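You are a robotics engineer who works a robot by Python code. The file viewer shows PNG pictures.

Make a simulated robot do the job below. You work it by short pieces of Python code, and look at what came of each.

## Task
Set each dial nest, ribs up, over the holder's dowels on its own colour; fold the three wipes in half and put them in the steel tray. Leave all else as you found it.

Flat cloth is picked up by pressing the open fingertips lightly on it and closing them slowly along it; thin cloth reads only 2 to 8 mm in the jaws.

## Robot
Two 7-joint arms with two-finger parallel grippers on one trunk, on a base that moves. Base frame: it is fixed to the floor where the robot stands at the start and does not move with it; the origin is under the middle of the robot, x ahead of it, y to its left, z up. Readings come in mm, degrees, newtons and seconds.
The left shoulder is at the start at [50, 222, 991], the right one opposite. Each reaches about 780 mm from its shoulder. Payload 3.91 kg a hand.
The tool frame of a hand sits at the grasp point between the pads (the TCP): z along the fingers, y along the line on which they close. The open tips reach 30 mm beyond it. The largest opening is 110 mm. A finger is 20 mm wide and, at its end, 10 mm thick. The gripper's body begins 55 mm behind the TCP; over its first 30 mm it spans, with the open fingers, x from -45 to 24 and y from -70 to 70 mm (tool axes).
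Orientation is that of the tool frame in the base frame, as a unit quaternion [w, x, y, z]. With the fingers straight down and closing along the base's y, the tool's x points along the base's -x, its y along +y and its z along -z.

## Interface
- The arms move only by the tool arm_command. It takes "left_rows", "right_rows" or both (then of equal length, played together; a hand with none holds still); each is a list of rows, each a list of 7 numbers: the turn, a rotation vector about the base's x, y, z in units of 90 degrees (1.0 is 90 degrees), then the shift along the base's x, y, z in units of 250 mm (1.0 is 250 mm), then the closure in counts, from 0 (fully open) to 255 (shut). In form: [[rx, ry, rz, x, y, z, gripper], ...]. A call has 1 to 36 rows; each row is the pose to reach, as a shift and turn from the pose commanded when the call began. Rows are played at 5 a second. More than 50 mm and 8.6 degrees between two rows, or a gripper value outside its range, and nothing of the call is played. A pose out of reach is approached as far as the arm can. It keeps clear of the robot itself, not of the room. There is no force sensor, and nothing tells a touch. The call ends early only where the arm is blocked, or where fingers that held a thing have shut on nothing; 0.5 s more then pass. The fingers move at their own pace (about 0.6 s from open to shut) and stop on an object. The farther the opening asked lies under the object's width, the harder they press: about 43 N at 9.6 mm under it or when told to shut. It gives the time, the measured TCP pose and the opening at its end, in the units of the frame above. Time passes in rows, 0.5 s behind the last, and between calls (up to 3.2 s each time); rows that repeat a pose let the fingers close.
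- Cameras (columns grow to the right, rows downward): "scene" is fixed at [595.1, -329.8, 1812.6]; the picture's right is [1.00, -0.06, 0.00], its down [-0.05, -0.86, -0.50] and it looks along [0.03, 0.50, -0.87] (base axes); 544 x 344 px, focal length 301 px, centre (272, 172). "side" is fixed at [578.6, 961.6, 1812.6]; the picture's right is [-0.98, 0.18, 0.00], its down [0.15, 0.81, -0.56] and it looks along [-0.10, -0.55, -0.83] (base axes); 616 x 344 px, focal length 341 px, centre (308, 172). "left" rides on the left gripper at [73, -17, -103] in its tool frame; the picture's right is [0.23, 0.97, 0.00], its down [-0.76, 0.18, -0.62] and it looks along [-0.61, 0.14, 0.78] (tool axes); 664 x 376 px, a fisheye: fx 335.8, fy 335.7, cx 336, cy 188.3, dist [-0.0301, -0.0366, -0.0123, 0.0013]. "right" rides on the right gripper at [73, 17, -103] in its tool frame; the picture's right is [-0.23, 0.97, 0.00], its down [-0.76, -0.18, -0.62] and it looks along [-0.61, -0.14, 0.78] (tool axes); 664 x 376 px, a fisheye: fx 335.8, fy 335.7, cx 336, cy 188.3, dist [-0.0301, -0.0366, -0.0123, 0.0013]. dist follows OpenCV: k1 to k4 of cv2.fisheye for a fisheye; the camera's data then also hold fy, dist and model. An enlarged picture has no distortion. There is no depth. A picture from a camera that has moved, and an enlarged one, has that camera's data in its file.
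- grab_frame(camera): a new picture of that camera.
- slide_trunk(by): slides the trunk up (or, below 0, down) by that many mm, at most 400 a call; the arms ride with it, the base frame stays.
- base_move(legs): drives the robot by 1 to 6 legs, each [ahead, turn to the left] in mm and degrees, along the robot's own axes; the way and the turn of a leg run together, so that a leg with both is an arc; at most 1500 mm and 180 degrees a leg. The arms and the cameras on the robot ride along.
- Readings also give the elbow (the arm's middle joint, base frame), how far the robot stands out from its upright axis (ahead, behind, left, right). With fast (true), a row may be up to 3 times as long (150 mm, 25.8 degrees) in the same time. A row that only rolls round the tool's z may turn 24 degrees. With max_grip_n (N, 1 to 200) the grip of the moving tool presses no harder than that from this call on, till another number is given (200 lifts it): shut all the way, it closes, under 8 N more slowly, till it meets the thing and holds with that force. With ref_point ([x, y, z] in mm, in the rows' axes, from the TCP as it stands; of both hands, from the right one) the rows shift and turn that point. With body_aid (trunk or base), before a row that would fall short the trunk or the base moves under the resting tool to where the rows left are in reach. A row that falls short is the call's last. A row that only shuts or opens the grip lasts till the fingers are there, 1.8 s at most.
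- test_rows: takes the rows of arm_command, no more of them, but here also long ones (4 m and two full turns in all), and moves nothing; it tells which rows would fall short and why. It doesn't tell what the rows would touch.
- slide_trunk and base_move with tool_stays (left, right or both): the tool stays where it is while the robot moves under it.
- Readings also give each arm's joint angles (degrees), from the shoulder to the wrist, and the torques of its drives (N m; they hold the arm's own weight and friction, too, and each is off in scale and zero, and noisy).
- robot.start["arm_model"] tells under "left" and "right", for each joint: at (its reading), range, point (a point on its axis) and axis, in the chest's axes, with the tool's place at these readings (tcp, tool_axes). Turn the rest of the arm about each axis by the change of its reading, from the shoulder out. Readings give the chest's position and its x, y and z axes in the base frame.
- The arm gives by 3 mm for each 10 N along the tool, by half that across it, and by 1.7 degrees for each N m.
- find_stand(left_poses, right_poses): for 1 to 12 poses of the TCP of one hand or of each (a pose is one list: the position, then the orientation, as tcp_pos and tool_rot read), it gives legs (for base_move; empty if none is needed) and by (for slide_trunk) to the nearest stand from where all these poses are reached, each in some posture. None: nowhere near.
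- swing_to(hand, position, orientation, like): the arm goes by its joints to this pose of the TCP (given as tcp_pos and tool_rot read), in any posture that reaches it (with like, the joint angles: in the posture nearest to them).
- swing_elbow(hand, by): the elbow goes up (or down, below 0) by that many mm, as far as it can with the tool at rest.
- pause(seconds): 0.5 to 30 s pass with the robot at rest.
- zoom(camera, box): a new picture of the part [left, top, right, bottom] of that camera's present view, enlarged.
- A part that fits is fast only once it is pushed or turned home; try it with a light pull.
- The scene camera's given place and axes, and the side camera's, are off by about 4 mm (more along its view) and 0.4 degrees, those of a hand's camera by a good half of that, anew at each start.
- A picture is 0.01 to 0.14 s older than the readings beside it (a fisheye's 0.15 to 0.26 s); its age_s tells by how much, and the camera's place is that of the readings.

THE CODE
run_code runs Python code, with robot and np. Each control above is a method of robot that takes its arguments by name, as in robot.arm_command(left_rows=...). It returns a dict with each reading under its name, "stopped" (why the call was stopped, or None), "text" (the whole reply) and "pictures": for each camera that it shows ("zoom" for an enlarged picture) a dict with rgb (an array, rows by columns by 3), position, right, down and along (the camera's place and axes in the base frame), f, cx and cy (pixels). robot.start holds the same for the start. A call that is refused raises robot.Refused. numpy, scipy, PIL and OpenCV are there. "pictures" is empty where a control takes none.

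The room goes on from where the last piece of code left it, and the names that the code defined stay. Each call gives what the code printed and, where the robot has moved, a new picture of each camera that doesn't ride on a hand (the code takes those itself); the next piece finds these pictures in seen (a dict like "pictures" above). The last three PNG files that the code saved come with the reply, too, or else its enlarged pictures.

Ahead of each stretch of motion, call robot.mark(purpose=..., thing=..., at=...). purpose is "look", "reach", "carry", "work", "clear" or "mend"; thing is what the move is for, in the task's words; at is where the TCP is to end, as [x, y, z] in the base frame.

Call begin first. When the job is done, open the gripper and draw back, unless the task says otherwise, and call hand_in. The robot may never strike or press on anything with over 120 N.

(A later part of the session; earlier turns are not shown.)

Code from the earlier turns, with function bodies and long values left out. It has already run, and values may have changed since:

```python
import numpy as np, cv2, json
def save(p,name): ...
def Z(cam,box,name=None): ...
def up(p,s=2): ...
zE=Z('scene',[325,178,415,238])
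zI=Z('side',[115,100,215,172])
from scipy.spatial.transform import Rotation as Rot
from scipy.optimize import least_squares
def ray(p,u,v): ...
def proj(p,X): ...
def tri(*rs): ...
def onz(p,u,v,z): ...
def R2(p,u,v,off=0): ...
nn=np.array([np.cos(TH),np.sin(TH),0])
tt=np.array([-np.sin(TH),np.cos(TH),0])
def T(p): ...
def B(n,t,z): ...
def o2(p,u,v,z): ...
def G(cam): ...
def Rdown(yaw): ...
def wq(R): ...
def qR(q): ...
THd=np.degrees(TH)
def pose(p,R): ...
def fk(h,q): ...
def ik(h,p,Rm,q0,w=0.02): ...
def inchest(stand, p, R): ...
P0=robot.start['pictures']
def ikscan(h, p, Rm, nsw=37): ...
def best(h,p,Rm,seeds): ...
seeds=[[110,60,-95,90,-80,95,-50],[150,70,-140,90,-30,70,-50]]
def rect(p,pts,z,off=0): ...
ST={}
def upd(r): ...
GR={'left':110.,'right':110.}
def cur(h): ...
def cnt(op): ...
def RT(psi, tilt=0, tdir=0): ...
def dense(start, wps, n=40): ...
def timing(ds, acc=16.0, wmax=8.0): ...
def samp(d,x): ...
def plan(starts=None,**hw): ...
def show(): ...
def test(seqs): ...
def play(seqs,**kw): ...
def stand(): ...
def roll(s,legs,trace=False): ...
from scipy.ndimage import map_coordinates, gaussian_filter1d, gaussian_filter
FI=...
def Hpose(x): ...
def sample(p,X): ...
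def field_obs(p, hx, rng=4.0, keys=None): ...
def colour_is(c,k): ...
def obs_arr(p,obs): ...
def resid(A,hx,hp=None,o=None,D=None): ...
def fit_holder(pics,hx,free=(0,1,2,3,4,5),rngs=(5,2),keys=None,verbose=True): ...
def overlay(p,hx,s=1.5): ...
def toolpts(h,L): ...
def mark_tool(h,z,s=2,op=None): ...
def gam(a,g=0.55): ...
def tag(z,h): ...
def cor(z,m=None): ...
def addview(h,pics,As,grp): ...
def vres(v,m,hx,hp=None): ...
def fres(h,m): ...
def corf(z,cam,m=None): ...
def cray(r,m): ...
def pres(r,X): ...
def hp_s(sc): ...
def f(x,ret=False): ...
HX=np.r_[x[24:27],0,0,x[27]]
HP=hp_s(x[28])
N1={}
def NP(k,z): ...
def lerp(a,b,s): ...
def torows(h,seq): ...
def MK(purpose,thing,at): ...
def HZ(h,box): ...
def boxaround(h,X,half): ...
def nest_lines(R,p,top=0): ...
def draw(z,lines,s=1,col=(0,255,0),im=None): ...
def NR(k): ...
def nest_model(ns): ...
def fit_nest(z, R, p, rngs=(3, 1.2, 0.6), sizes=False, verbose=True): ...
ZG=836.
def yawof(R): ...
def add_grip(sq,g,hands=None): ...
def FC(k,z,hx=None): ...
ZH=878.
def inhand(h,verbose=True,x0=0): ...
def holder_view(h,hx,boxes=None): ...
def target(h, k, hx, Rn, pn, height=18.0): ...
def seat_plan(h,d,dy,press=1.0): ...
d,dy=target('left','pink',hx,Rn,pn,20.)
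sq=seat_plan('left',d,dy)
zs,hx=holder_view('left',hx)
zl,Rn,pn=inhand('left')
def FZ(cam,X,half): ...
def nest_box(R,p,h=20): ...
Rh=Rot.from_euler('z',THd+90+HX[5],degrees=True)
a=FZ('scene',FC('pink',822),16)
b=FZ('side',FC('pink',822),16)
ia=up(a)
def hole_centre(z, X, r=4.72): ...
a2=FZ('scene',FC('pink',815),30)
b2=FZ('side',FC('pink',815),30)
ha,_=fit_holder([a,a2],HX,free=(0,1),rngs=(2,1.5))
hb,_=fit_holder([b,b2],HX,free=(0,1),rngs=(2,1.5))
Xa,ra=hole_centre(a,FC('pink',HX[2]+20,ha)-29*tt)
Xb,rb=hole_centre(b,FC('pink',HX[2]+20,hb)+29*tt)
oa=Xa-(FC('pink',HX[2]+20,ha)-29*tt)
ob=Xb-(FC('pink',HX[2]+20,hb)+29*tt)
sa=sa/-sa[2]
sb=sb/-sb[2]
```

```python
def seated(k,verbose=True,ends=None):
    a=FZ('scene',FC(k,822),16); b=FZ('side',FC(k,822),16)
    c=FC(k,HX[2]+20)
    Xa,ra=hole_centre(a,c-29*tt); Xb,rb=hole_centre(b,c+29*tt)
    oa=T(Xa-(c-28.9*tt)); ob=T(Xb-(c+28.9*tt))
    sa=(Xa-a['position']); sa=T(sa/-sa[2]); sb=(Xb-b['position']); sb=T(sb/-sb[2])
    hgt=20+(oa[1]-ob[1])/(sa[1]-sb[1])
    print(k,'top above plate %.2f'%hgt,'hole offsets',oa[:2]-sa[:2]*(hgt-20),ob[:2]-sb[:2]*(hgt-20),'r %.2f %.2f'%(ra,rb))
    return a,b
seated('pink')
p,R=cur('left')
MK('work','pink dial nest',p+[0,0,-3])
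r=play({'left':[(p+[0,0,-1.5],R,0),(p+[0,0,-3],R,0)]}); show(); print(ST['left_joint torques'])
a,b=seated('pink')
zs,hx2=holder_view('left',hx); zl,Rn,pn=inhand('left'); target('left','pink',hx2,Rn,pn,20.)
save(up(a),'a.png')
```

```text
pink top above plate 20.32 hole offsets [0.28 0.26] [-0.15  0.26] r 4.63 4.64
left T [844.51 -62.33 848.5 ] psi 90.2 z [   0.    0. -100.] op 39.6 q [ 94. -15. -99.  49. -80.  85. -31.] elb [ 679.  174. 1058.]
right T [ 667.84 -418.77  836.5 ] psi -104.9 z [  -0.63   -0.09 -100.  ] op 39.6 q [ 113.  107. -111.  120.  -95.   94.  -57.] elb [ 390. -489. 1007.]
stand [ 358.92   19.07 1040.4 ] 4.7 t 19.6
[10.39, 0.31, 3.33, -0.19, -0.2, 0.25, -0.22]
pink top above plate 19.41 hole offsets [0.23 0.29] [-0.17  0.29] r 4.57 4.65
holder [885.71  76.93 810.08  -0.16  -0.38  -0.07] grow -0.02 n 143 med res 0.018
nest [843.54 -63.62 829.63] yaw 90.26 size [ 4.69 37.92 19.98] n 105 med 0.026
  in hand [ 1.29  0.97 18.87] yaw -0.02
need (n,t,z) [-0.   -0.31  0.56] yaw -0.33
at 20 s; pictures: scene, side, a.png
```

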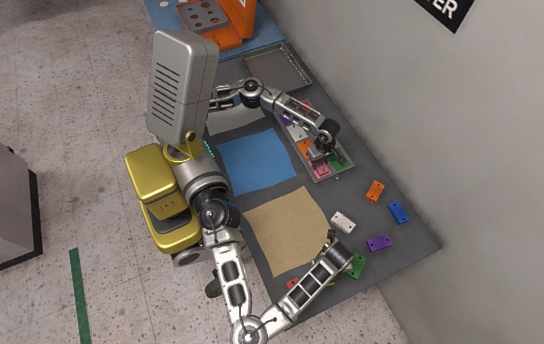

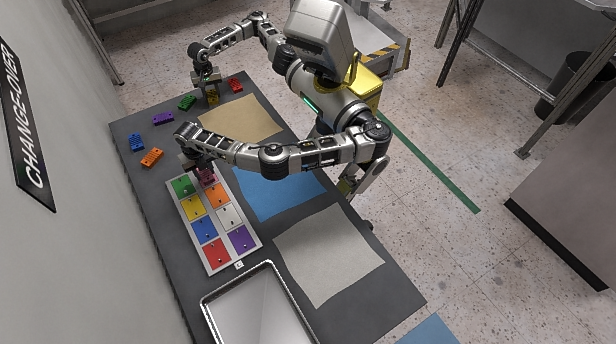

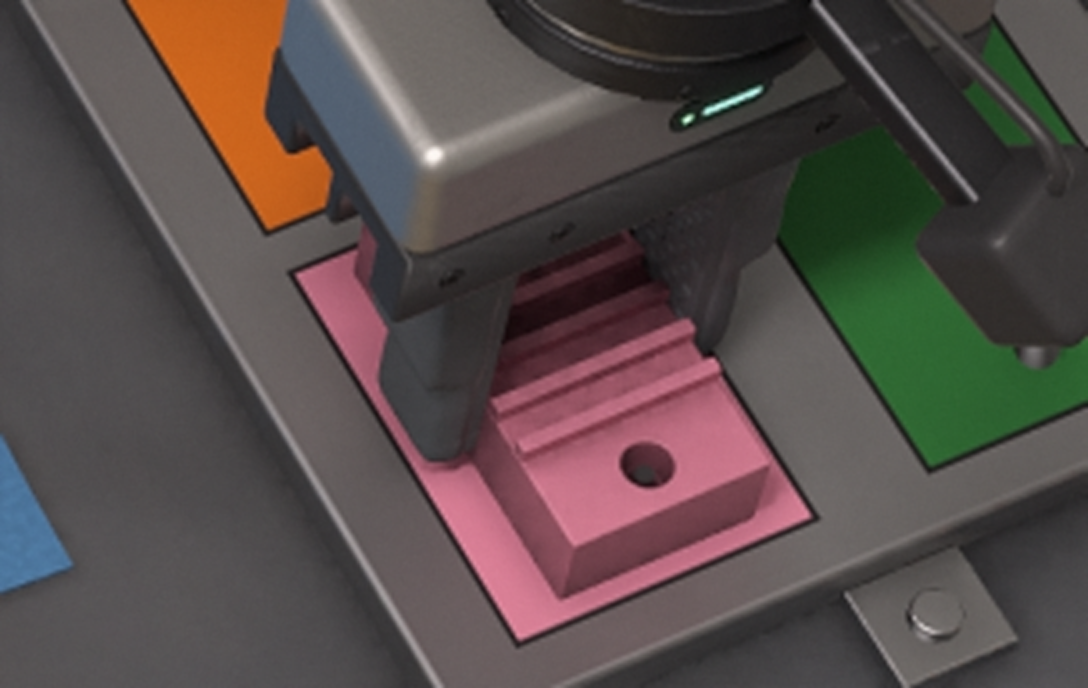

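```python
def release_then(h,wps,op=58,lift=45):
    p,R=cur(h)
    rest=plan(starts={h:(p,R,op)},**{h:[dict(p=p+[0,0,lift+25],g=op,b=25)]+wps})[h]
    return {h:[(p,R,op)]+rest}
def ease(sq):
    # gentler last step, so that the hand is at rest for the picture
    out={}
    for h,s in sq.items():
        a,b=s[-2],s[-1]; m=(a[0]+0.85*(b[0]-a[0]),b[1],b[2]); out[h]=s[:-1]+[m,b]
    return out
sq=release_then('left',[dict(p=B(660,290,950),R=RT(90),g=58)])
MK('clear','pink dial nest',B(660,290,950)); r=play(sq)
def carry_plan(h,k,psi):
    p,R=cur(h)
    return ease(plan(**{h:[dict(p=p+[0,0,70],b=35),dict(p=FC(k,ZH+32),R=RT(psi),b=24),dict(p=FC(k,ZH),R=RT(psi))]}))
sq=carry_plan('right','yellow',-90); print(len(sq['right'])); 
t=robot.test_rows(right_rows=torows('right',sq['right']))['text']; print(t)
if t.startswith('every'):
    MK('carry','yellow dial nest',FC('yellow',ZH)); r=play(sq); show()
    RB=[[364,0,544,180],[234,0,414,180],[104,0,284,180],[354,90,534,270],[124,90,304,270]]
    zs,hx=holder_view('right',HX,RB); zr,Rn,pn=inhand('right'); d,dy=target('right','yellow',hx,Rn,pn,19.4)
    save(np.vstack([np.hstack([overlay(cor(zs[2]),hx,1),overlay(cor(zs[1]),hx,1)]),np.hstack([overlay(cor(zs[0]),hx,1),draw(cor(zr),nest_lines(Rn,pn))])]),'a.png')
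```

```text
18
every row is in reach
left T [660.05 289.89 946.7 ] psi 89.5 z [  -0.11   -0.56 -100.  ] op 57.4 q [111.  67. -92. 129. -72.  98. -32.] elb [ 495.  523. 1089.]
right T [928.13  28.42 878.1 ] psi -90.2 z [   0.28   -0.77 -100.  ] op 39.6 q [  99.    4. -103.   49.  -76.   86.  -41.] elb [ 722. -173. 1082.]
stand [ 358.92   19.07 1041.1 ] 4.7 t 27.4
holder [888.08  74.97 811.86   0.05  -0.5   -0.05] grow -0.07 n 199 med res 0.031
nest [929.3   27.71 859.63] yaw 89.74 size [ 4.77 37.9  19.81] n 112 med 0.071
  in hand [-0.57  1.12 18.48] yaw 0.09
need (n,t,z) [  0.44   0.38 -28.04] yaw 0.21
at 27 s; pictures: scene, side, a.png
```

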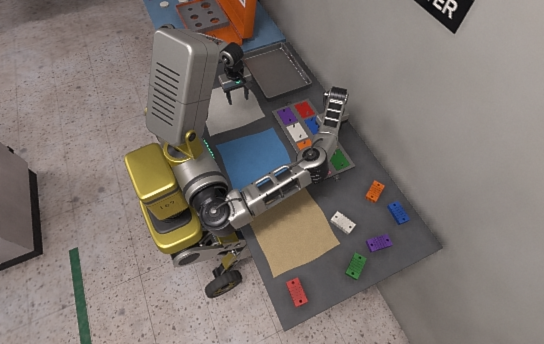

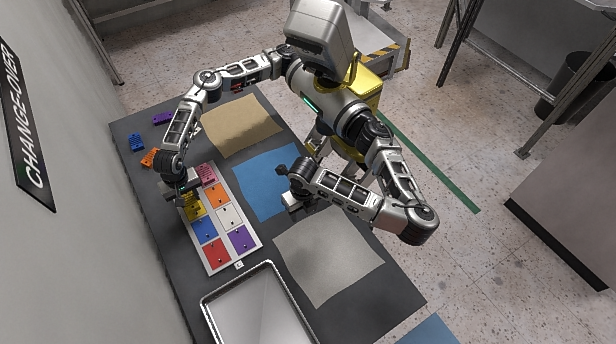

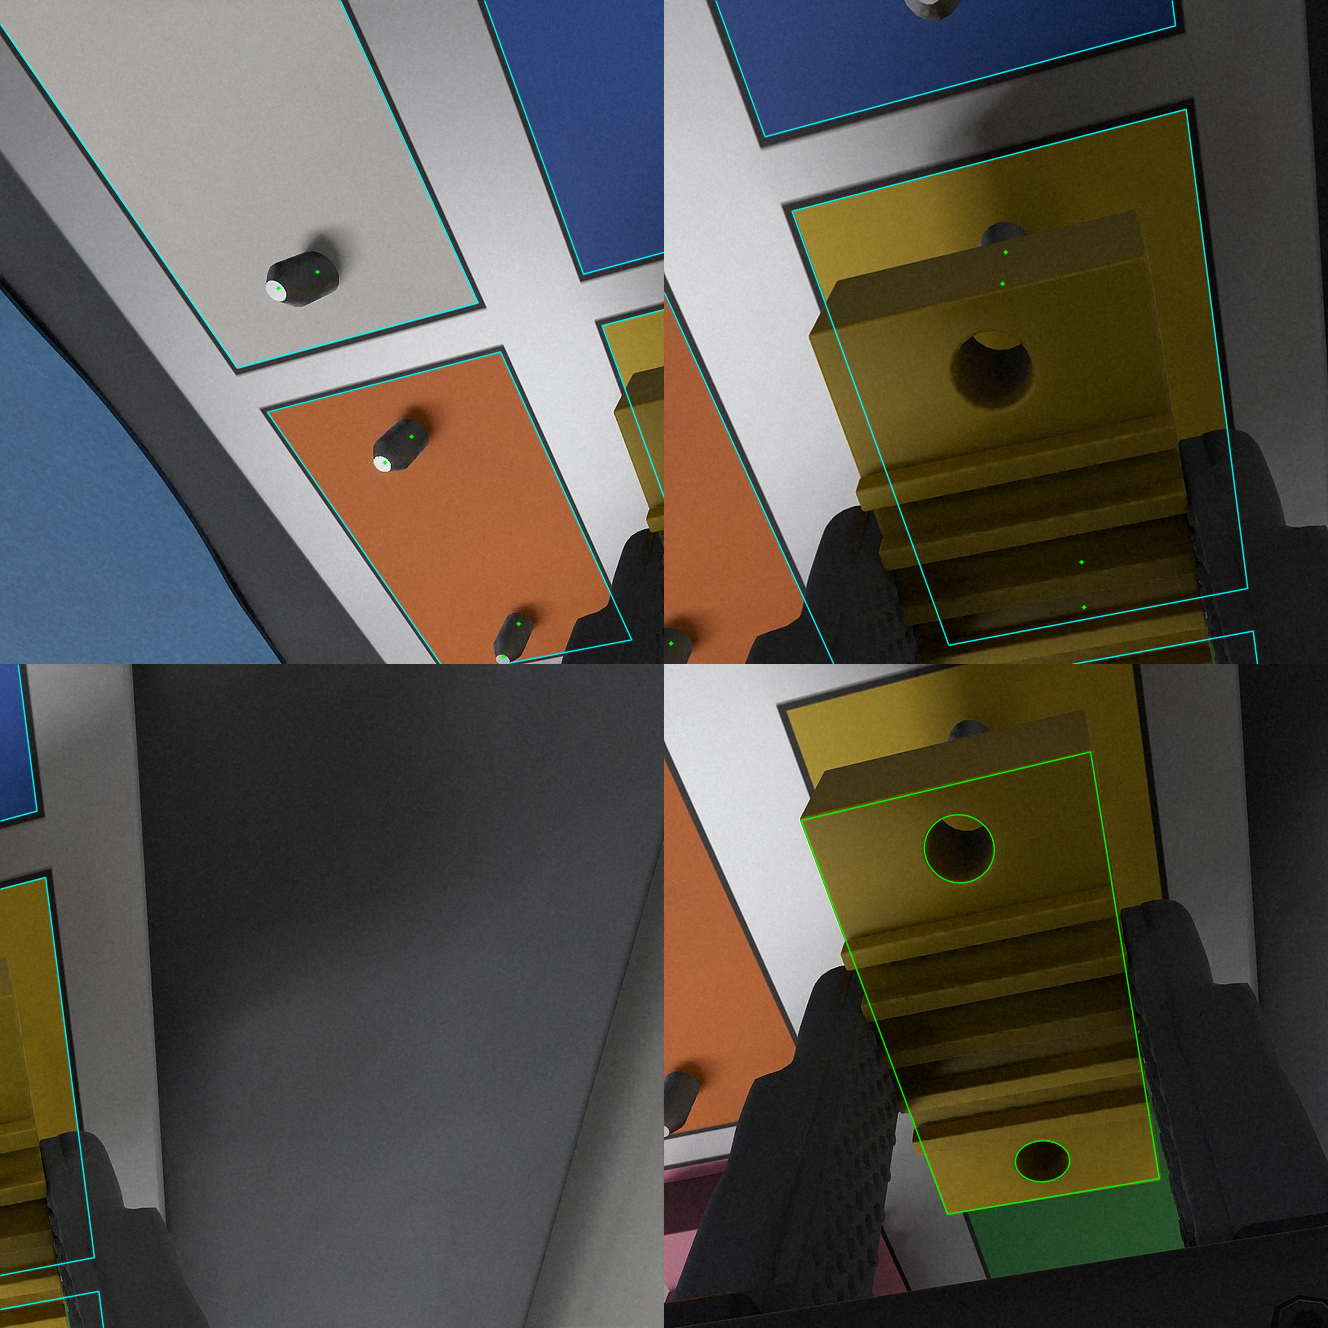

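```python
PIN={}
def cmd(h): return PIN.get(h) or cur(h)
def plan(starts=None,**hw):
    st={h:(starts[h] if starts else (*cmd(h),GR[h])) for h in hw}
    ds={h:dense(st[h],w) for h,w in hw.items()}
    xs=timing(list(ds.values()))
    return {h:[samp(ds[h],x) for x in xs] for h in hw}
def torows(h,seq):
    p0,R0=cmd(h); out=[]; prev=np.zeros(3)
    for p,R,g in seq:
        rv=(R*R0.inv()).as_rotvec(); a=np.linalg.norm(rv)
        if a>1e-6:
            alt=rv*(a-2*np.pi)/a
            if np.linalg.norm(alt-prev)<np.linalg.norm(rv-prev): rv=alt
        prev=rv; out.append([float(x) for x in np.r_[rv/(np.pi/2),(p-p0)/250,cnt(g)]])
    return out
def play(seqs,pin=False,**kw):
    n=len(next(iter(seqs.values()))); assert n<=36,n
    r=upd(robot.arm_command(**{h+'_rows':torows(h,s) for h,s in seqs.items()},**kw))
    for h,s in seqs.items():
        GR[h]=s[-1][2]; PIN.pop(h,None)
        if pin and not r['stopped']: PIN[h]=(s[-1][0],s[-1][1])
    if r['stopped']: print('STOPPED',r['stopped'])
    return r
def release_then(h,wps,op=58,lift=45):
    p,R=cmd(h); pm,_=cur(h); p1=np.r_[p[:2],pm[2]]
    rest=plan(starts={h:(p1,R,op)},**{h:[dict(p=p1+[0,0,lift+25],g=op,b=25)]+wps})[h]
    return {h:[(p,R,op)]+rest}
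def seat_plan(h,d,dy,press=2.5):
    p,R=cur(h); dv=d[0]*nn+d[1]*tt; R1=Rot.from_euler('z',dy,degrees=True)*R; tot=-d[2]+press
    first=max(2.,-d[2]-17-4)
    seq=[(p+dv*0.8+[0,0,-first*0.4],R1,GR[h]),(p+dv+[0,0,-first],R1,GR[h])]
    for s in (0.25,0.52,0.78,0.94,1.0): seq.append((p+dv+[0,0,-first-(tot-first)*s],R1,GR[h]))
    return {h:seq}
def seat(h,k,hx,d,dy):
    t0=ST[h+'_joint torques']; sq=seat_plan(h,d,dy)
    MK('carry',k+' dial nest',sq[h][-1][0]); r=play(sq,pin=True)
    print('aim',T(sq[h][-1][0]),'got',T(cur(h)[0]),'torque',t0[:4],ST[h+'_joint torques'][:4])
    zs,hx=holder_view(h,hx,RB); z,Rn,pn=inhand(h); target(h,k,hx,Rn,pn,19.4)
    return draw(cor(z),nest_lines(Rn,pn))
save(gam(seat('right','yellow',hx,d,dy),0.7),'a.png')
```

```text
aim [928.56  28.81 847.56] got [928.31  28.35 849.1 ] torque [17.54, 1.15, 5.17, -1.06] [15.0, 1.02, 4.84, -1.6]
holder [888.16  75.2  811.78   0.17  -0.45  -0.03] grow -0.07 n 203 med res 0.022
nest [929.55  27.87 830.96] yaw 90.13 size [ 4.74 37.91 19.98] n 110 med 0.053
  in hand [-0.4   1.18 18.15] yaw 0.12
need (n,t,z) [0.51 0.43 0.41] yaw -0.16
at 29 s; pictures: scene, side, a.png
```

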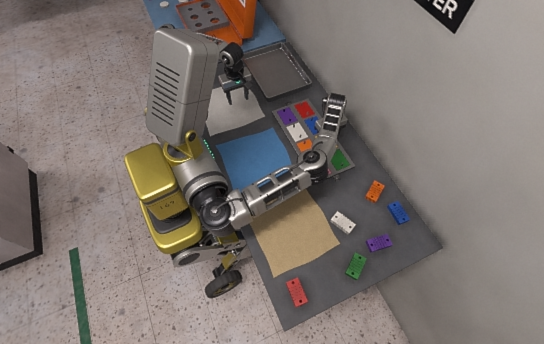

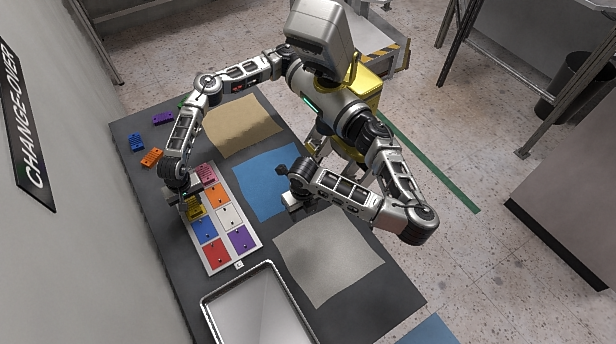

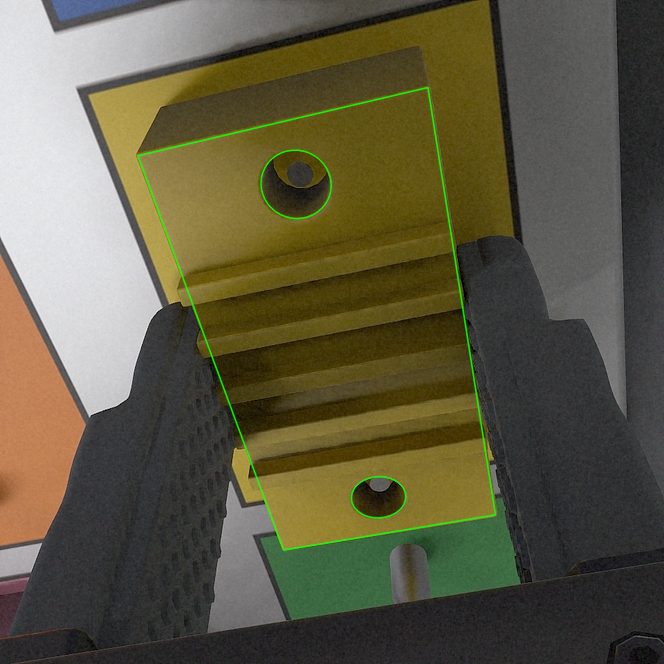

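```python
def let_go(h,thing,op=58):
    p,R=cmd(h); pm,_=cur(h); p1=np.r_[p[:2],pm[2]]
    MK('clear',thing,p1); play({h:[(p,R,op)]},pin=True)
def run(sq,purpose,thing,h=None,pin=False,**kw):
    t=robot.test_rows(**{h_+'_rows':torows(h_,s) for h_,s in sq.items()})['text']
    assert t.startswith('every'),t
    h=h or next(iter(sq)); MK(purpose,thing,sq[h][-1][0]); r=play(sq,pin=pin,**kw)
    assert not r['stopped']
    return r
def reach_plan(h,k,psi,op=64,dn=0,dt=-1):
    p,R=cmd(h); g=NP(k,ZG)+dn*nn+dt*tt
    sq=plan(**{h:[dict(p=p+[0,0,58],b=26),dict(p=g+[0,0,70],R=RT(psi),g=op,b=32),dict(p=g+[0,0,22],b=1),dict(p=g,v=18)]})
    return add_grip(sq,0)
def hover(h,k,psi=-90):
    run(carry_plan(h,k,psi),'carry',k+' dial nest'); show()
    zs,hx=holder_view(h,HX,RB); z,Rn,pn=inhand(h); d,dy=target(h,k,hx,Rn,pn,19.4)
    save(gam(np.hstack([overlay(cor(zs[1]),hx,1),draw(cor(z),nest_lines(Rn,pn))]),0.7),'a.png')
    return hx,d,dy
let_go('right','yellow dial nest')
run(reach_plan('right','green',N1['green'][1]-180),'reach','green dial nest'); show()
assert 38<ST['right_opening']<41
z,Rn,pn=inhand('right')
hx,d,dy=hover('right','green')
```

```text
left T [660.05 289.89 946.7 ] psi 89.5 z [  -0.11   -0.56 -100.  ] op 57.4 q [111.  67. -92. 129. -72.  98. -32.] elb [ 495.  523. 1089.]
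right T [ 767.97 -442.88  836.5 ] psi -145.8 z [   0.6     0.07 -100.  ] op 39.6 q [ 109.   88. -112.   96.  -90.   86.  -21.] elb [ 483. -488. 1044.]
stand [ 358.92   19.07 1041.1 ] 4.7 t 34.6
nest [ 770.52 -443.17  818.46] yaw 34.11 size [ 4.67 37.9  19.9 ] n 109 med 0.063
  in hand [ 1.85  1.62 18.05] yaw 0.06
left T [660.18 289.94 946.7 ] psi 89.5 z [  -0.11   -0.56 -100.  ] op 57.4 q [111.  67. -92. 129. -72.  98. -32.] elb [ 495.  523. 1089.]
right T [928.3  -64.63 877.8 ] psi -90.2 z [  -0.11    0.17 -100.  ] op 39.6 q [ 100.   21. -104.   64.  -77.   85.  -44.] elb [ 715. -258. 1087.]
stand [ 358.92   19.07 1041.1 ] 4.7 t 38.1
holder [888.46  75.36 805.83  -4.31   1.54  -0.26] grow 0.08 n 101 med res 0.112
nest [929.51 -63.76 859.74] yaw 89.76 size [ 4.74 37.9  19.97] n 111 med 0.044
  in hand [ 0.84  1.23 18.06] yaw 0.07
need (n,t,z) [  1.13   0.23 -25.07] yaw -0.08
at 38 s; pictures: scene, side, a.png
```

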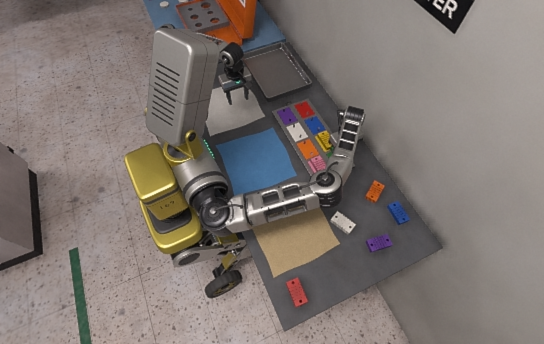

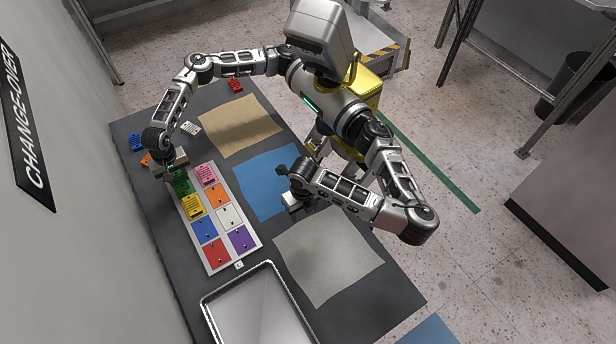

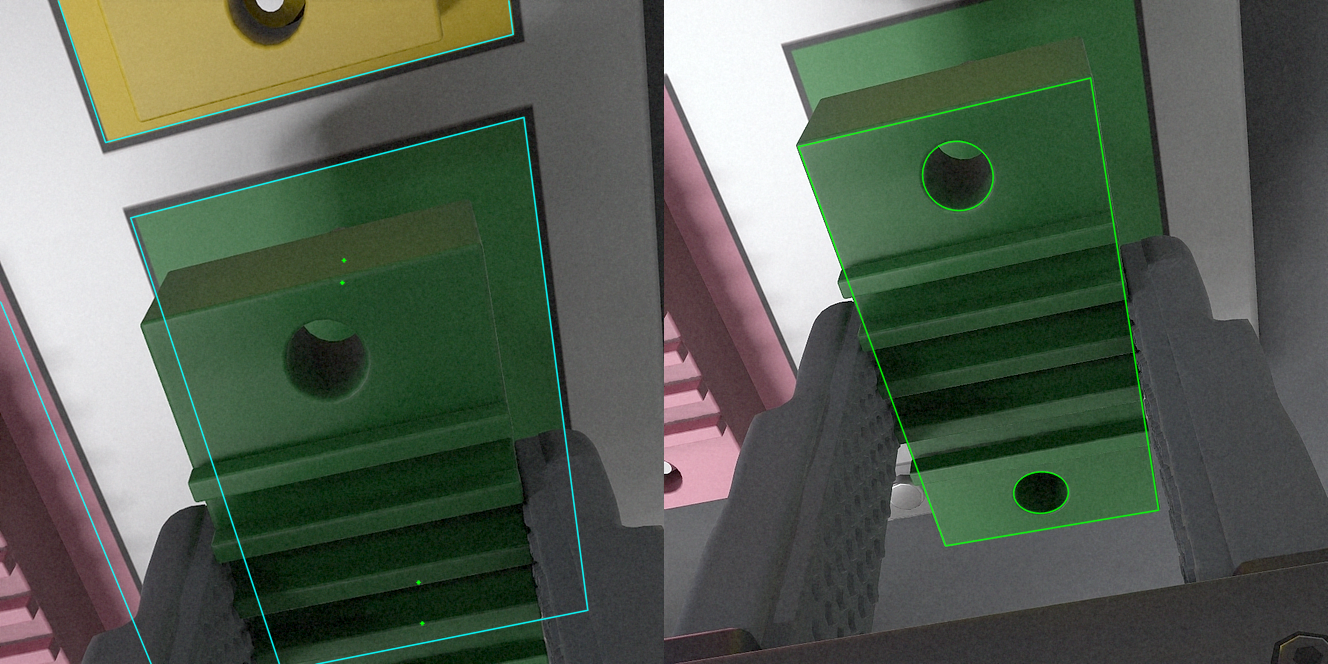

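```python
PLACED=['pink','yellow']
def hidden(o,X,hx,extra=()):
    # is the sight line from o to X blocked by (or within 2.5 mm of) a seated nest or the held one?
    R,t=Hpose(hx); boxes=[(R,t+R@[FI[k][0]*HP['pu'],FI[k][1]*HP['pv'],11.5],np.array([21.5,39.5,13])) for k in PLACED]+list(extra)
    for Rb,c,hs in boxes:
        a=(o-c)@Rb; d=(X-o)@Rb; t1=(-hs-a)/d; t2=(hs-a)/d
        if np.minimum(t1,t2).max()<min(np.maximum(t1,t2).min(),1): return True
    return False
def fit_holder2(pics,hx0,extra=(),rngs=(4,2,1)):
    hx=np.array(hx0,float)
    for rng in rngs:
        As=[]; R,t=Hpose(hx)
        for p in pics:
            ob=[]
            for o in field_obs(p,hx,rng):
                k,ax,sg,al,uv=o; L=np.array([FI[k][0]*HP['pu'],FI[k][1]*HP['pv'],0.]); L[ax]+=sg*(HP['hu'],HP['hv'])[ax]; L[1-ax]+=al
                if not hidden(p['position'],R@L+t,hx,extra): ob.append(o)
            if len(ob)>3: As.append(obs_arr(p,ob))
        def f(x): return np.r_[np.concatenate([resid(A,x) for A in As]),0.25*(x[3:5]-hx0[3:5])]
        s=least_squares(f,hx,loss='soft_l1',f_scale=0.15); hx=s.x
    print('holder',hx,'n',len(s.fun),'med res %.3f'%np.median(abs(s.fun))); return hx
HG=np.array([888.1,75.1,811.8,0.1,-0.45,-0.04])
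def holder_view(h,hx,boxes=None):
    zs=[HZ(h,b) for b in RB]; p,R=cur(h)
    extra=[(R.as_matrix(),toolpts(h,[0,0,26.]),np.array([41,22,14]))]
    return zs,fit_holder2([cor(z) for z in zs],np.array(hx),extra)
def hover(h,k,psi=-90,sq=None):
    run(sq or carry_plan(h,k,psi),'carry',k+' dial nest'); show(); return measure(h,k)
def measure(h,k):
    zs,hx=holder_view(h,HG); z,Rn,pn=inhand(h); d,dy=target(h,k,hx,Rn,pn,19.4)
    save(gam(np.hstack([overlay(cor(zs[2]),hx,1),overlay(cor(zs[1]),hx,1),draw(cor(z),nest_lines(Rn,pn))]),0.7),'a.png')
    return hx,d,dy
hx,d,dy=measure('right','green')
```

```text
holder [888.23  75.33 811.05  -0.02  -0.43  -0.04] n 102 med res 0.021
nest [929.51 -63.75 859.75] yaw 89.75 size [ 4.74 37.9  19.98] n 112 med 0.051
  in hand [ 0.85  1.23 18.05] yaw 0.07
need (n,t,z) [  0.41  -1.89 -28.94] yaw 0.20
at 38 s; pictures: a.png
```

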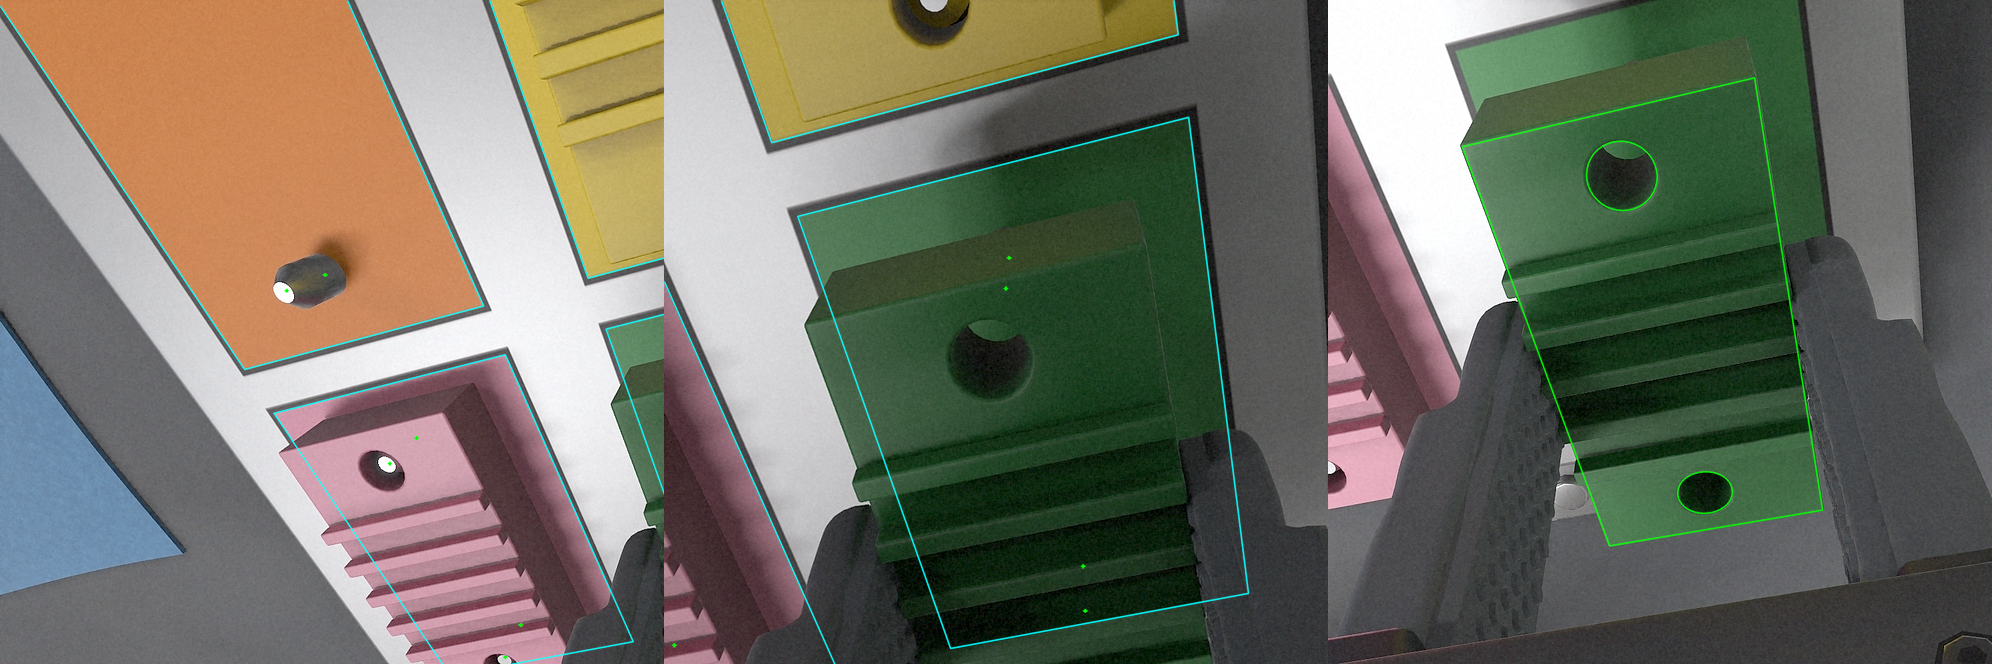

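```python
def seat(h,k,hx,d,dy):
    assert abs(d[0])<6 and abs(d[1])<6 and abs(dy)<2 and -33<d[2]<-24
    t0=ST[h+'_joint torques']; sq=seat_plan(h,d,dy)
    MK('carry',k+' dial nest',sq[h][-1][0]); r=play(sq,pin=True)
    print('aim',T(sq[h][-1][0]),'got',T(cur(h)[0]),'torque',t0[:4],ST[h+'_joint torques'][:4])
    zs,hx=holder_view(h,hx); z,Rn,pn=inhand(h); d,_=target(h,k,hx,Rn,pn,19.4)
    save(gam(draw(cor(z),nest_lines(Rn,pn)),0.7),'s.png')
    ok=abs(d[2])<1.2 and np.hypot(d[0],d[1])<1.3
    if ok: PLACED.append(k)
    return ok
print(seat('right','green',hx,d,dy))
```

```text
aim [928.72 -66.51 846.36] got [928.95 -66.82 848.6 ] torque [16.61, 0.54, 5.54, -1.27] [14.26, -0.43, 3.81, -0.94]
holder [888.34  75.03 811.6   -0.06  -0.42  -0.05] n 75 med res 0.020
nest [930.18 -65.81 830.72] yaw 90.22 size [ 4.76 37.9  19.97] n 111 med 0.056
  in hand [ 0.94  1.28 17.88] yaw 0.19
need (n,t,z) [ 0.07 -0.17  0.73] yaw -0.26
True
at 40 s; pictures: scene, side, s.png
```

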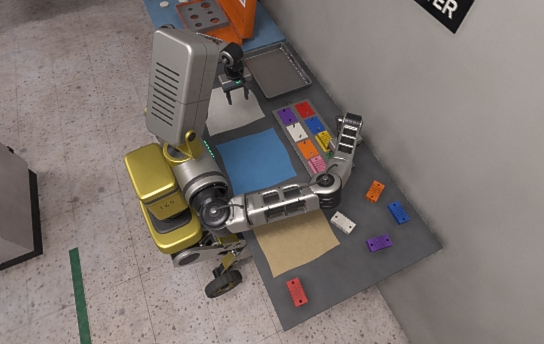

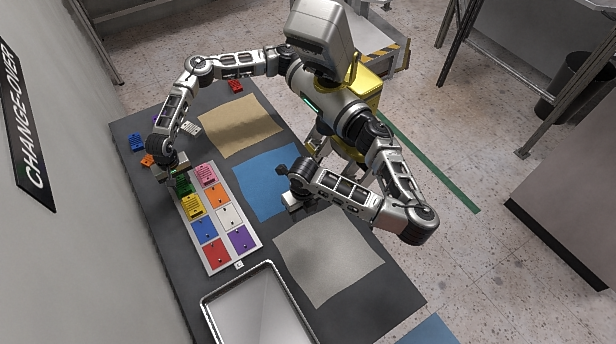

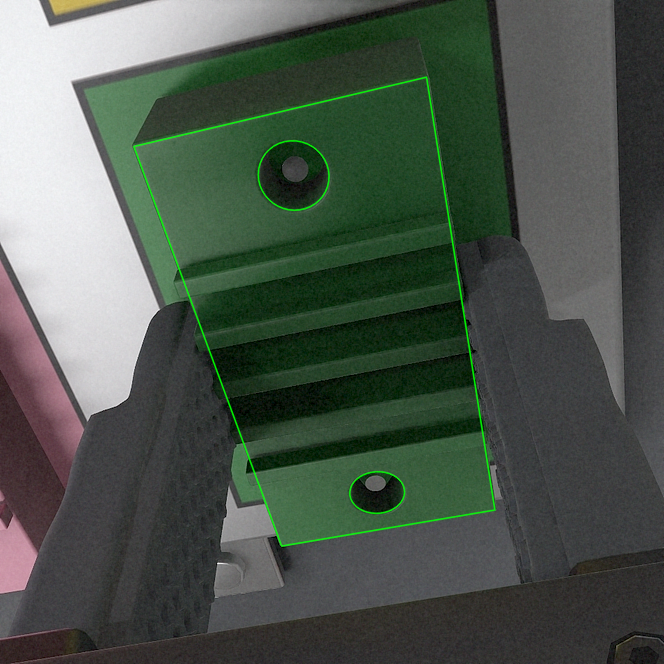

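```python
def fetch(k,psi,prev,**kw):
    let_go('right',prev+' dial nest')
    run(reach_plan('right',k,psi,**kw),'reach',k+' dial nest')
    print('opening',ST['right_opening']); assert 38<ST['right_opening']<41
    inhand('right')
fetch('white',N1['white'][1]-180,'green')
hx,d,dy=hover('right','white')
```

```text
opening 39.6
nest [ 809.38 -297.85  818.38] yaw 114.50 size [ 4.7  37.92 19.97] n 112 med 0.037
  in hand [-0.54  0.88 17.32] yaw 0.08
left T [659.77 290.   946.7 ] psi 89.5 z [  -0.11   -0.56 -100.  ] op 57.4 q [111.  67. -92. 129. -72.  98. -32.] elb [ 495.  523. 1089.]
right T [844.45 122.37 878.6 ] psi -89.6 z [  -0.39    0.22 -100.  ] op 39.6 q [ 101.   -4. -103.   61.  -73.   84.  -24.] elb [ 714. -134. 1094.]
stand [ 358.92   19.07 1041.  ] 4.7 t 47.7
holder [887.84  75.02 811.41  -0.07  -0.18  -0.1 ] n 167 med res 0.045
nest [845.53 121.76 861.26] yaw 90.34 size [ 4.72 37.9  19.84] n 109 med 0.062
  in hand [-0.65  1.14 17.34] yaw 0.07
need (n,t,z) [  0.37   0.3  -30.63] yaw -0.43
at 48 s; pictures: scene, side, a.png
```

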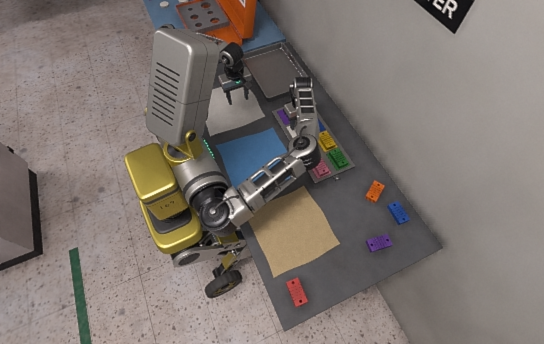

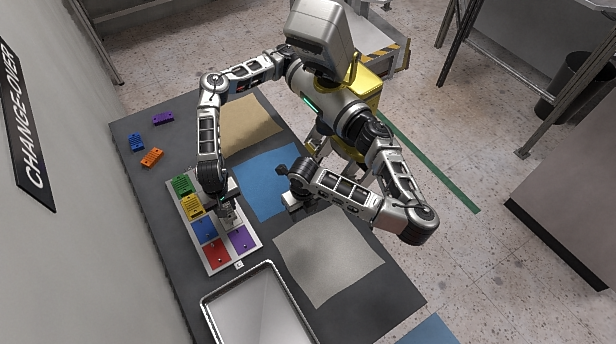

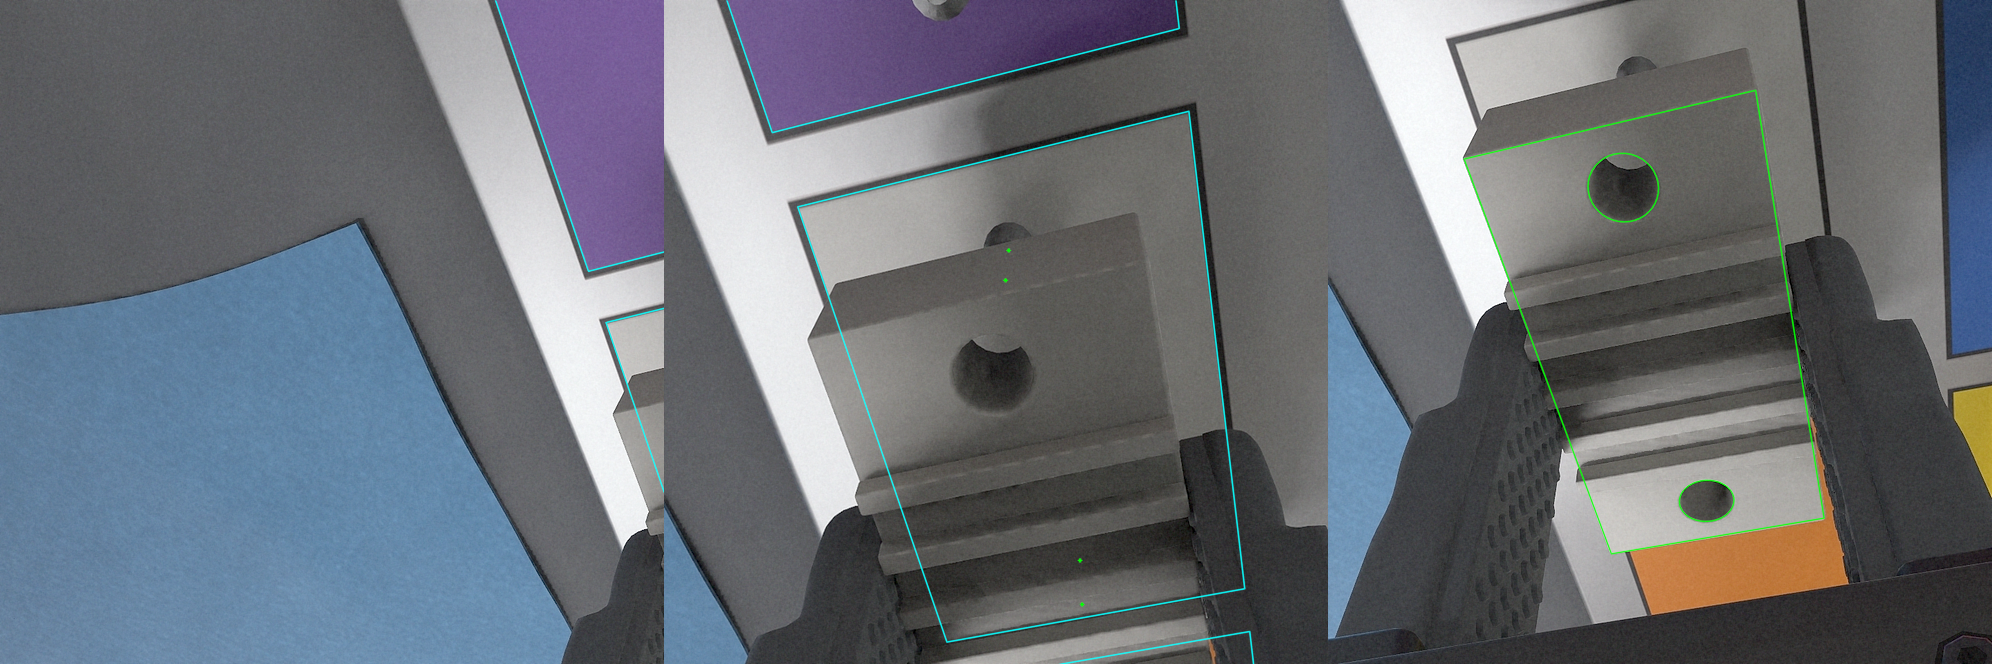

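```python
print(seat('right','white',hx,d,dy))
for hd in (24,28,32):
    st=(359,19,hd,1041); print(hd)
    for k in ['red','purple','blue','orange']:
        c,a=N1[k]
        for psi in ([a-180] if k!='purple' else [a-180,a-360]):
            q,e,el=best('right',*inchest(st,[c[0],c[1],906],Rdown(psi)),seeds[:1])
            q2,e2,el2=best('right',*inchest(st,T(FC(k,910)),Rdown(-90)),seeds[:1]) 
            print('  ',k,round(psi),q.round(0),round(e,1),(el[2]+st[3]).round(0),'|',q2.round(0),round(e2,1),(el2[2]+st[3]).round(0))
```

```text
aim [844.82 122.66 845.47] got [844.81 122.44 847.8 ] torque [14.76, 0.54, 5.12, -1.35] [12.76, 0.05, 3.77, -1.14]
holder [887.63  75.29 811.61  -0.25  -0.14  -0.12] n 143 med res 0.054
nest [845.9  121.93 830.47] yaw 89.73 size [ 4.73 37.91 19.97] n 108 med 0.045
  in hand [-0.48  1.2  17.32] yaw 0.10
need (n,t,z) [-0.05  0.45  0.24] yaw 0.15
True
24
   red -93 [ 97. 144. -77. 124. -85. 112. -83.] 70.2 1019.0 | [ 98.  -4. -97.  27. -80.  94. -35.] 0.0 1078.0
   purple -8 [ 107.   97.  -94.   84.  -93.  103. -161.] 0.0 1035.0 | [101.   8. -97.  63. -78.  90. -11.] 0.0 1095.0
   purple -188 [108.  97. -95.  84. -94. 103.  19.] 0.0 1034.0 | [101.   8. -97.  63. -78.  90. -11.] 0.0 1095.0
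   blue -93 [ 105.   68. -101.   51.  -87.   95.  -80.] 0.0 1070.0 | [100.  21. -98.  62. -80.  91. -25.] 0.0 1090.0
   orange -148 [ 106.   69. -101.   74.  -86.   95.   -3.] 0.0 1071.0 | [105.  44. -99. 101. -79.  90. -10.] 0.0 1097.0
28
   red -93 [ 94. 144. -78. 119. -85. 112. -83.] 99.0 1028.0 | [ 99.   7. -97.  41. -80.  93. -28.] 0.0 1083.0
   purple -8 [ 105.  104.  -90.   86.  -95.  104. -162.] 0.0 1028.0 | [101.  14. -97.  70. -78.  90.  -7.] 0.0 1097.0
   purple -188 [107. 104. -92.  86. -95. 105.  18.] 0.0 1025.0 | [101.  14. -97.  70. -78.  90.  -7.] 0.0 1097.0
   blue -93 [ 107.   76. -101.   55.  -89.   96.  -80.] 0.0 1064.0 | [101.  28. -98.  69. -80.  91. -22.] 0.0 1091.0
   orange -148 [ 107.   76. -101.   77.  -87.   96.   -3.] 0.0 1064.0 | [106.  51. -99. 105. -80.  91.  -8.] 0.0 1093.0
32
   red -93 [ 92. 144. -79. 114. -86. 112. -85.] 127.6 1036.0 | [ 99.  15. -98.  50. -80.  92. -23.] 0.0 1086.0
   purple -8 [ 103.  110.  -87.   87.  -95.  105. -164.] 0.0 1024.0 | [102.  21. -98.  75. -78.  90.  -4.] 0.0 1098.0
   purple -188 [106. 110. -89.  87. -97. 106.  16.] 0.0 1018.0 | [102.  21. -98.  75. -78.  90.  -4.] 0.0 1098.0
   blue -93 [ 108.   83. -100.   58.  -92.   98.  -80.] 0.0 1056.0 | [102.  35. -99.  74. -80.  91. -20.] 0.0 1091.0
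   orange -148 [107.  83. -99.  80. -89.  98.  -3.] 0.0 1054.0 | [107.  57. -99. 109. -80.  92.  -7.] 0.0 1089.0
at 49 s; pictures: scene, side, s.png
```

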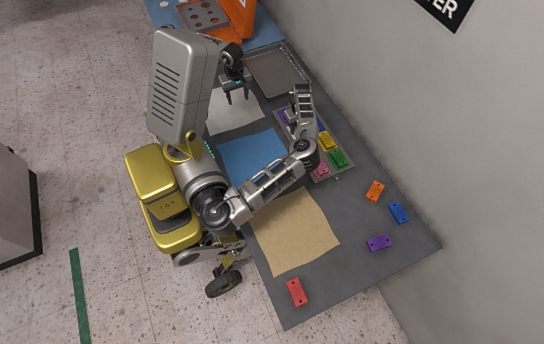

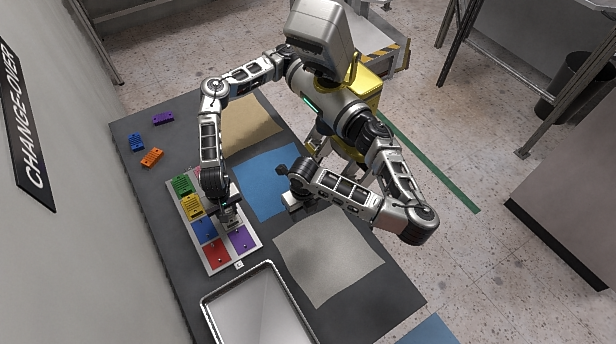

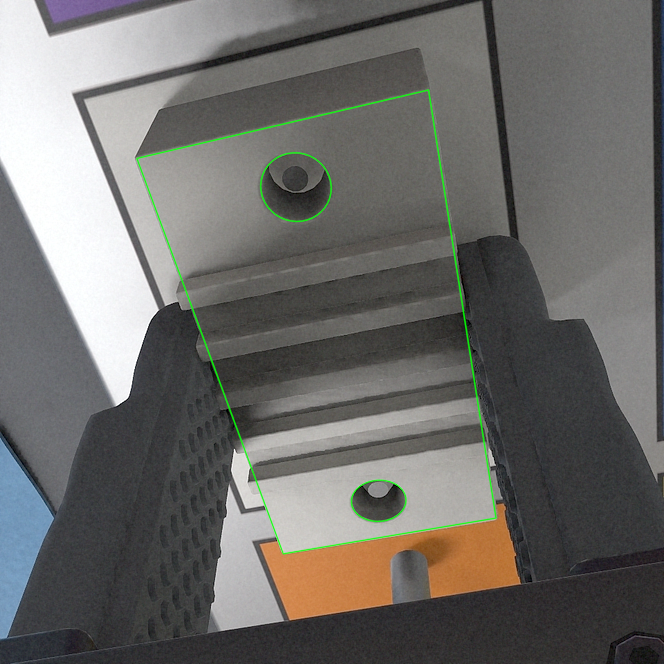

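```python
fetch('red',N1['red'][1]-180,'white'); show()
za=corf(Z('scene',[130,190,280,300]),'scene'); zb=corf(Z('side',[300,90,420,230]),'side')
def body(n_t_h,L):
    s=stand(); return np.array([B(*(Rot.from_euler('z',s[2],degrees=True).apply([x,y,0])[:2]+s[:2]),z) for x,y,z in L])
grid=[body(0,[(x,-190,z),(x,190,z)]) for x in(-100,0,100) for z in(750,)]+[body(0,[(-200,y,750),(100,y,750)]) for y in(-190,190)]
save(draw(za,grid,2),'a.png'); save(draw(zb,grid,2),'b.png')
```

```text
opening 39.6
nest [ 559.2  -433.47  817.83] yaw 86.95 size [ 4.72 37.85 19.98] n 112 med 0.038
  in hand [-0.63  1.21 17.78] yaw 0.08
left T [659.77 290.   946.7 ] psi 89.5 z [  -0.11   -0.56 -100.  ] op 57.4 q [111.  67. -92. 129. -72.  98. -32.] elb [ 496.  524. 1090.]
right T [ 557.96 -432.74  835.6 ] psi -93.0 z [   0.38   -0.23 -100.  ] op 39.6 q [ 95. 131. -96. 133. -94.  90. -80.] elb [ 268. -448. 1026.]
stand [ 358.92   19.07 1042.9 ] 4.7 t 55.3
at 55 s; pictures: scene, side, a.png, b.png
```

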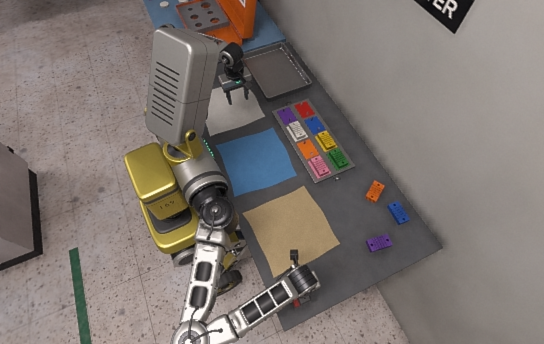

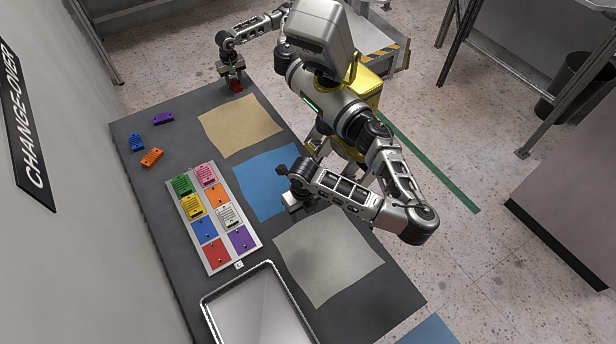

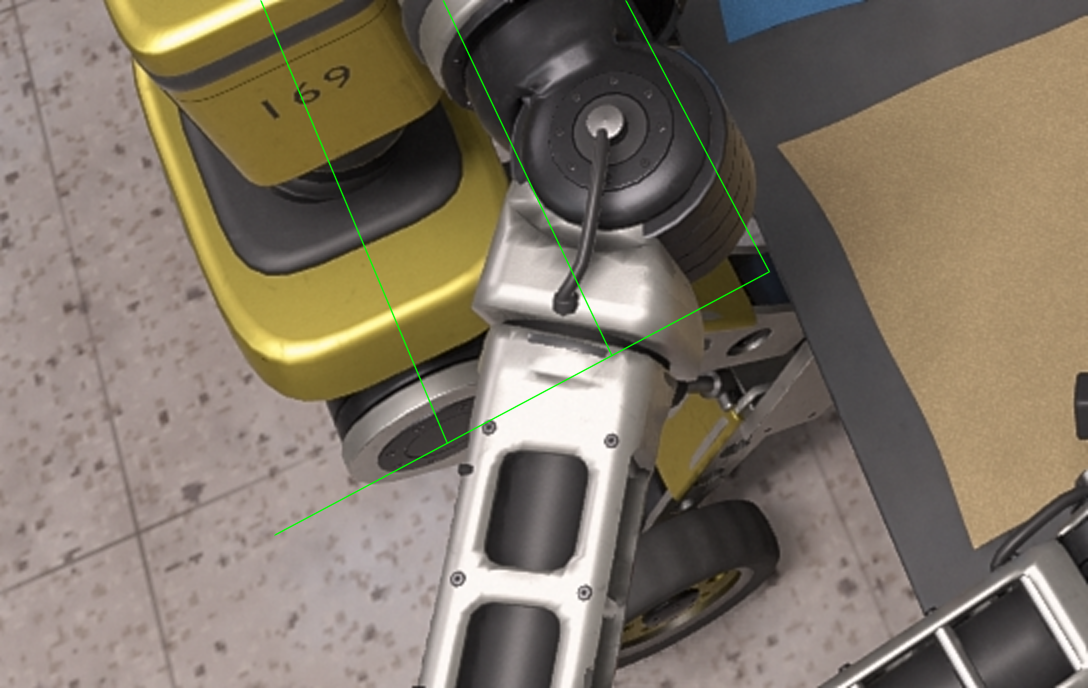

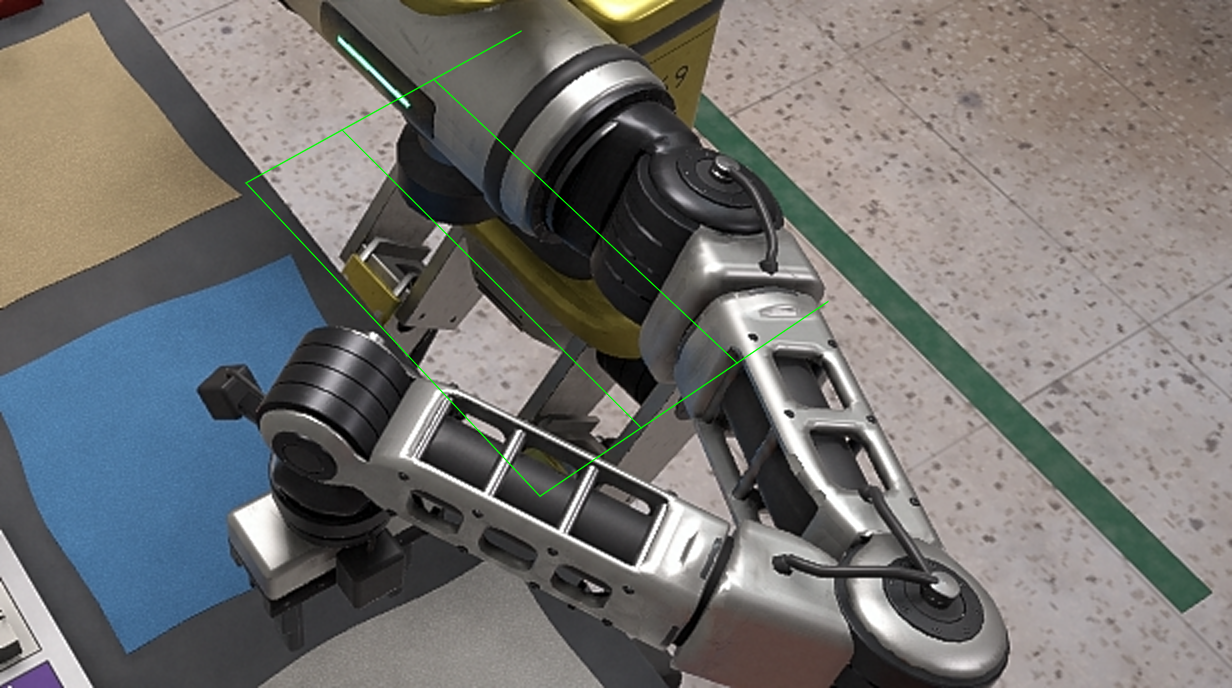

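```python
TURN=24.
s0=stand(); ax=B(s0[0],s0[1],0)
pre=Rot.from_euler('z',-TURN,degrees=True).apply(FC('red',912)-ax)+ax; print(T(pre))
p,R=cmd('right')
sq=plan(right=[dict(p=p+[0,0,72],b=35),dict(p=pre,R=RT(-90-TURN))])
run(sq,'carry','red dial nest')
MK('carry','red dial nest',FC('red',912)); r=upd(robot.base_move(legs=[[0,TURN]])); PIN.clear(); print(r['stopped']); show()
```

```text
[958.88 -32.1  912.  ]
stopped in leg 1: the robot was blocked (the scanner: something stands in the base's way); the commanded pose is now the measured one
left T [648.41 301.25 946.7 ] psi 91.7 z [  -0.1    -0.56 -100.  ] op 57.4 q [111.  67. -92. 129. -72.  98. -32.] elb [ 476.  528. 1089.]
right T [960.03  -9.52 911.9 ] psi -111.9 z [  -0.26    0.1  -100.  ] op 39.6 q [ 94.   9. -84.  43. -92.  98. -27.] elb [ 732. -182. 1065.]
stand [ 362.57   19.89 1041.  ] 6.9 t 61.8
at 62 s; pictures: scene, side
```

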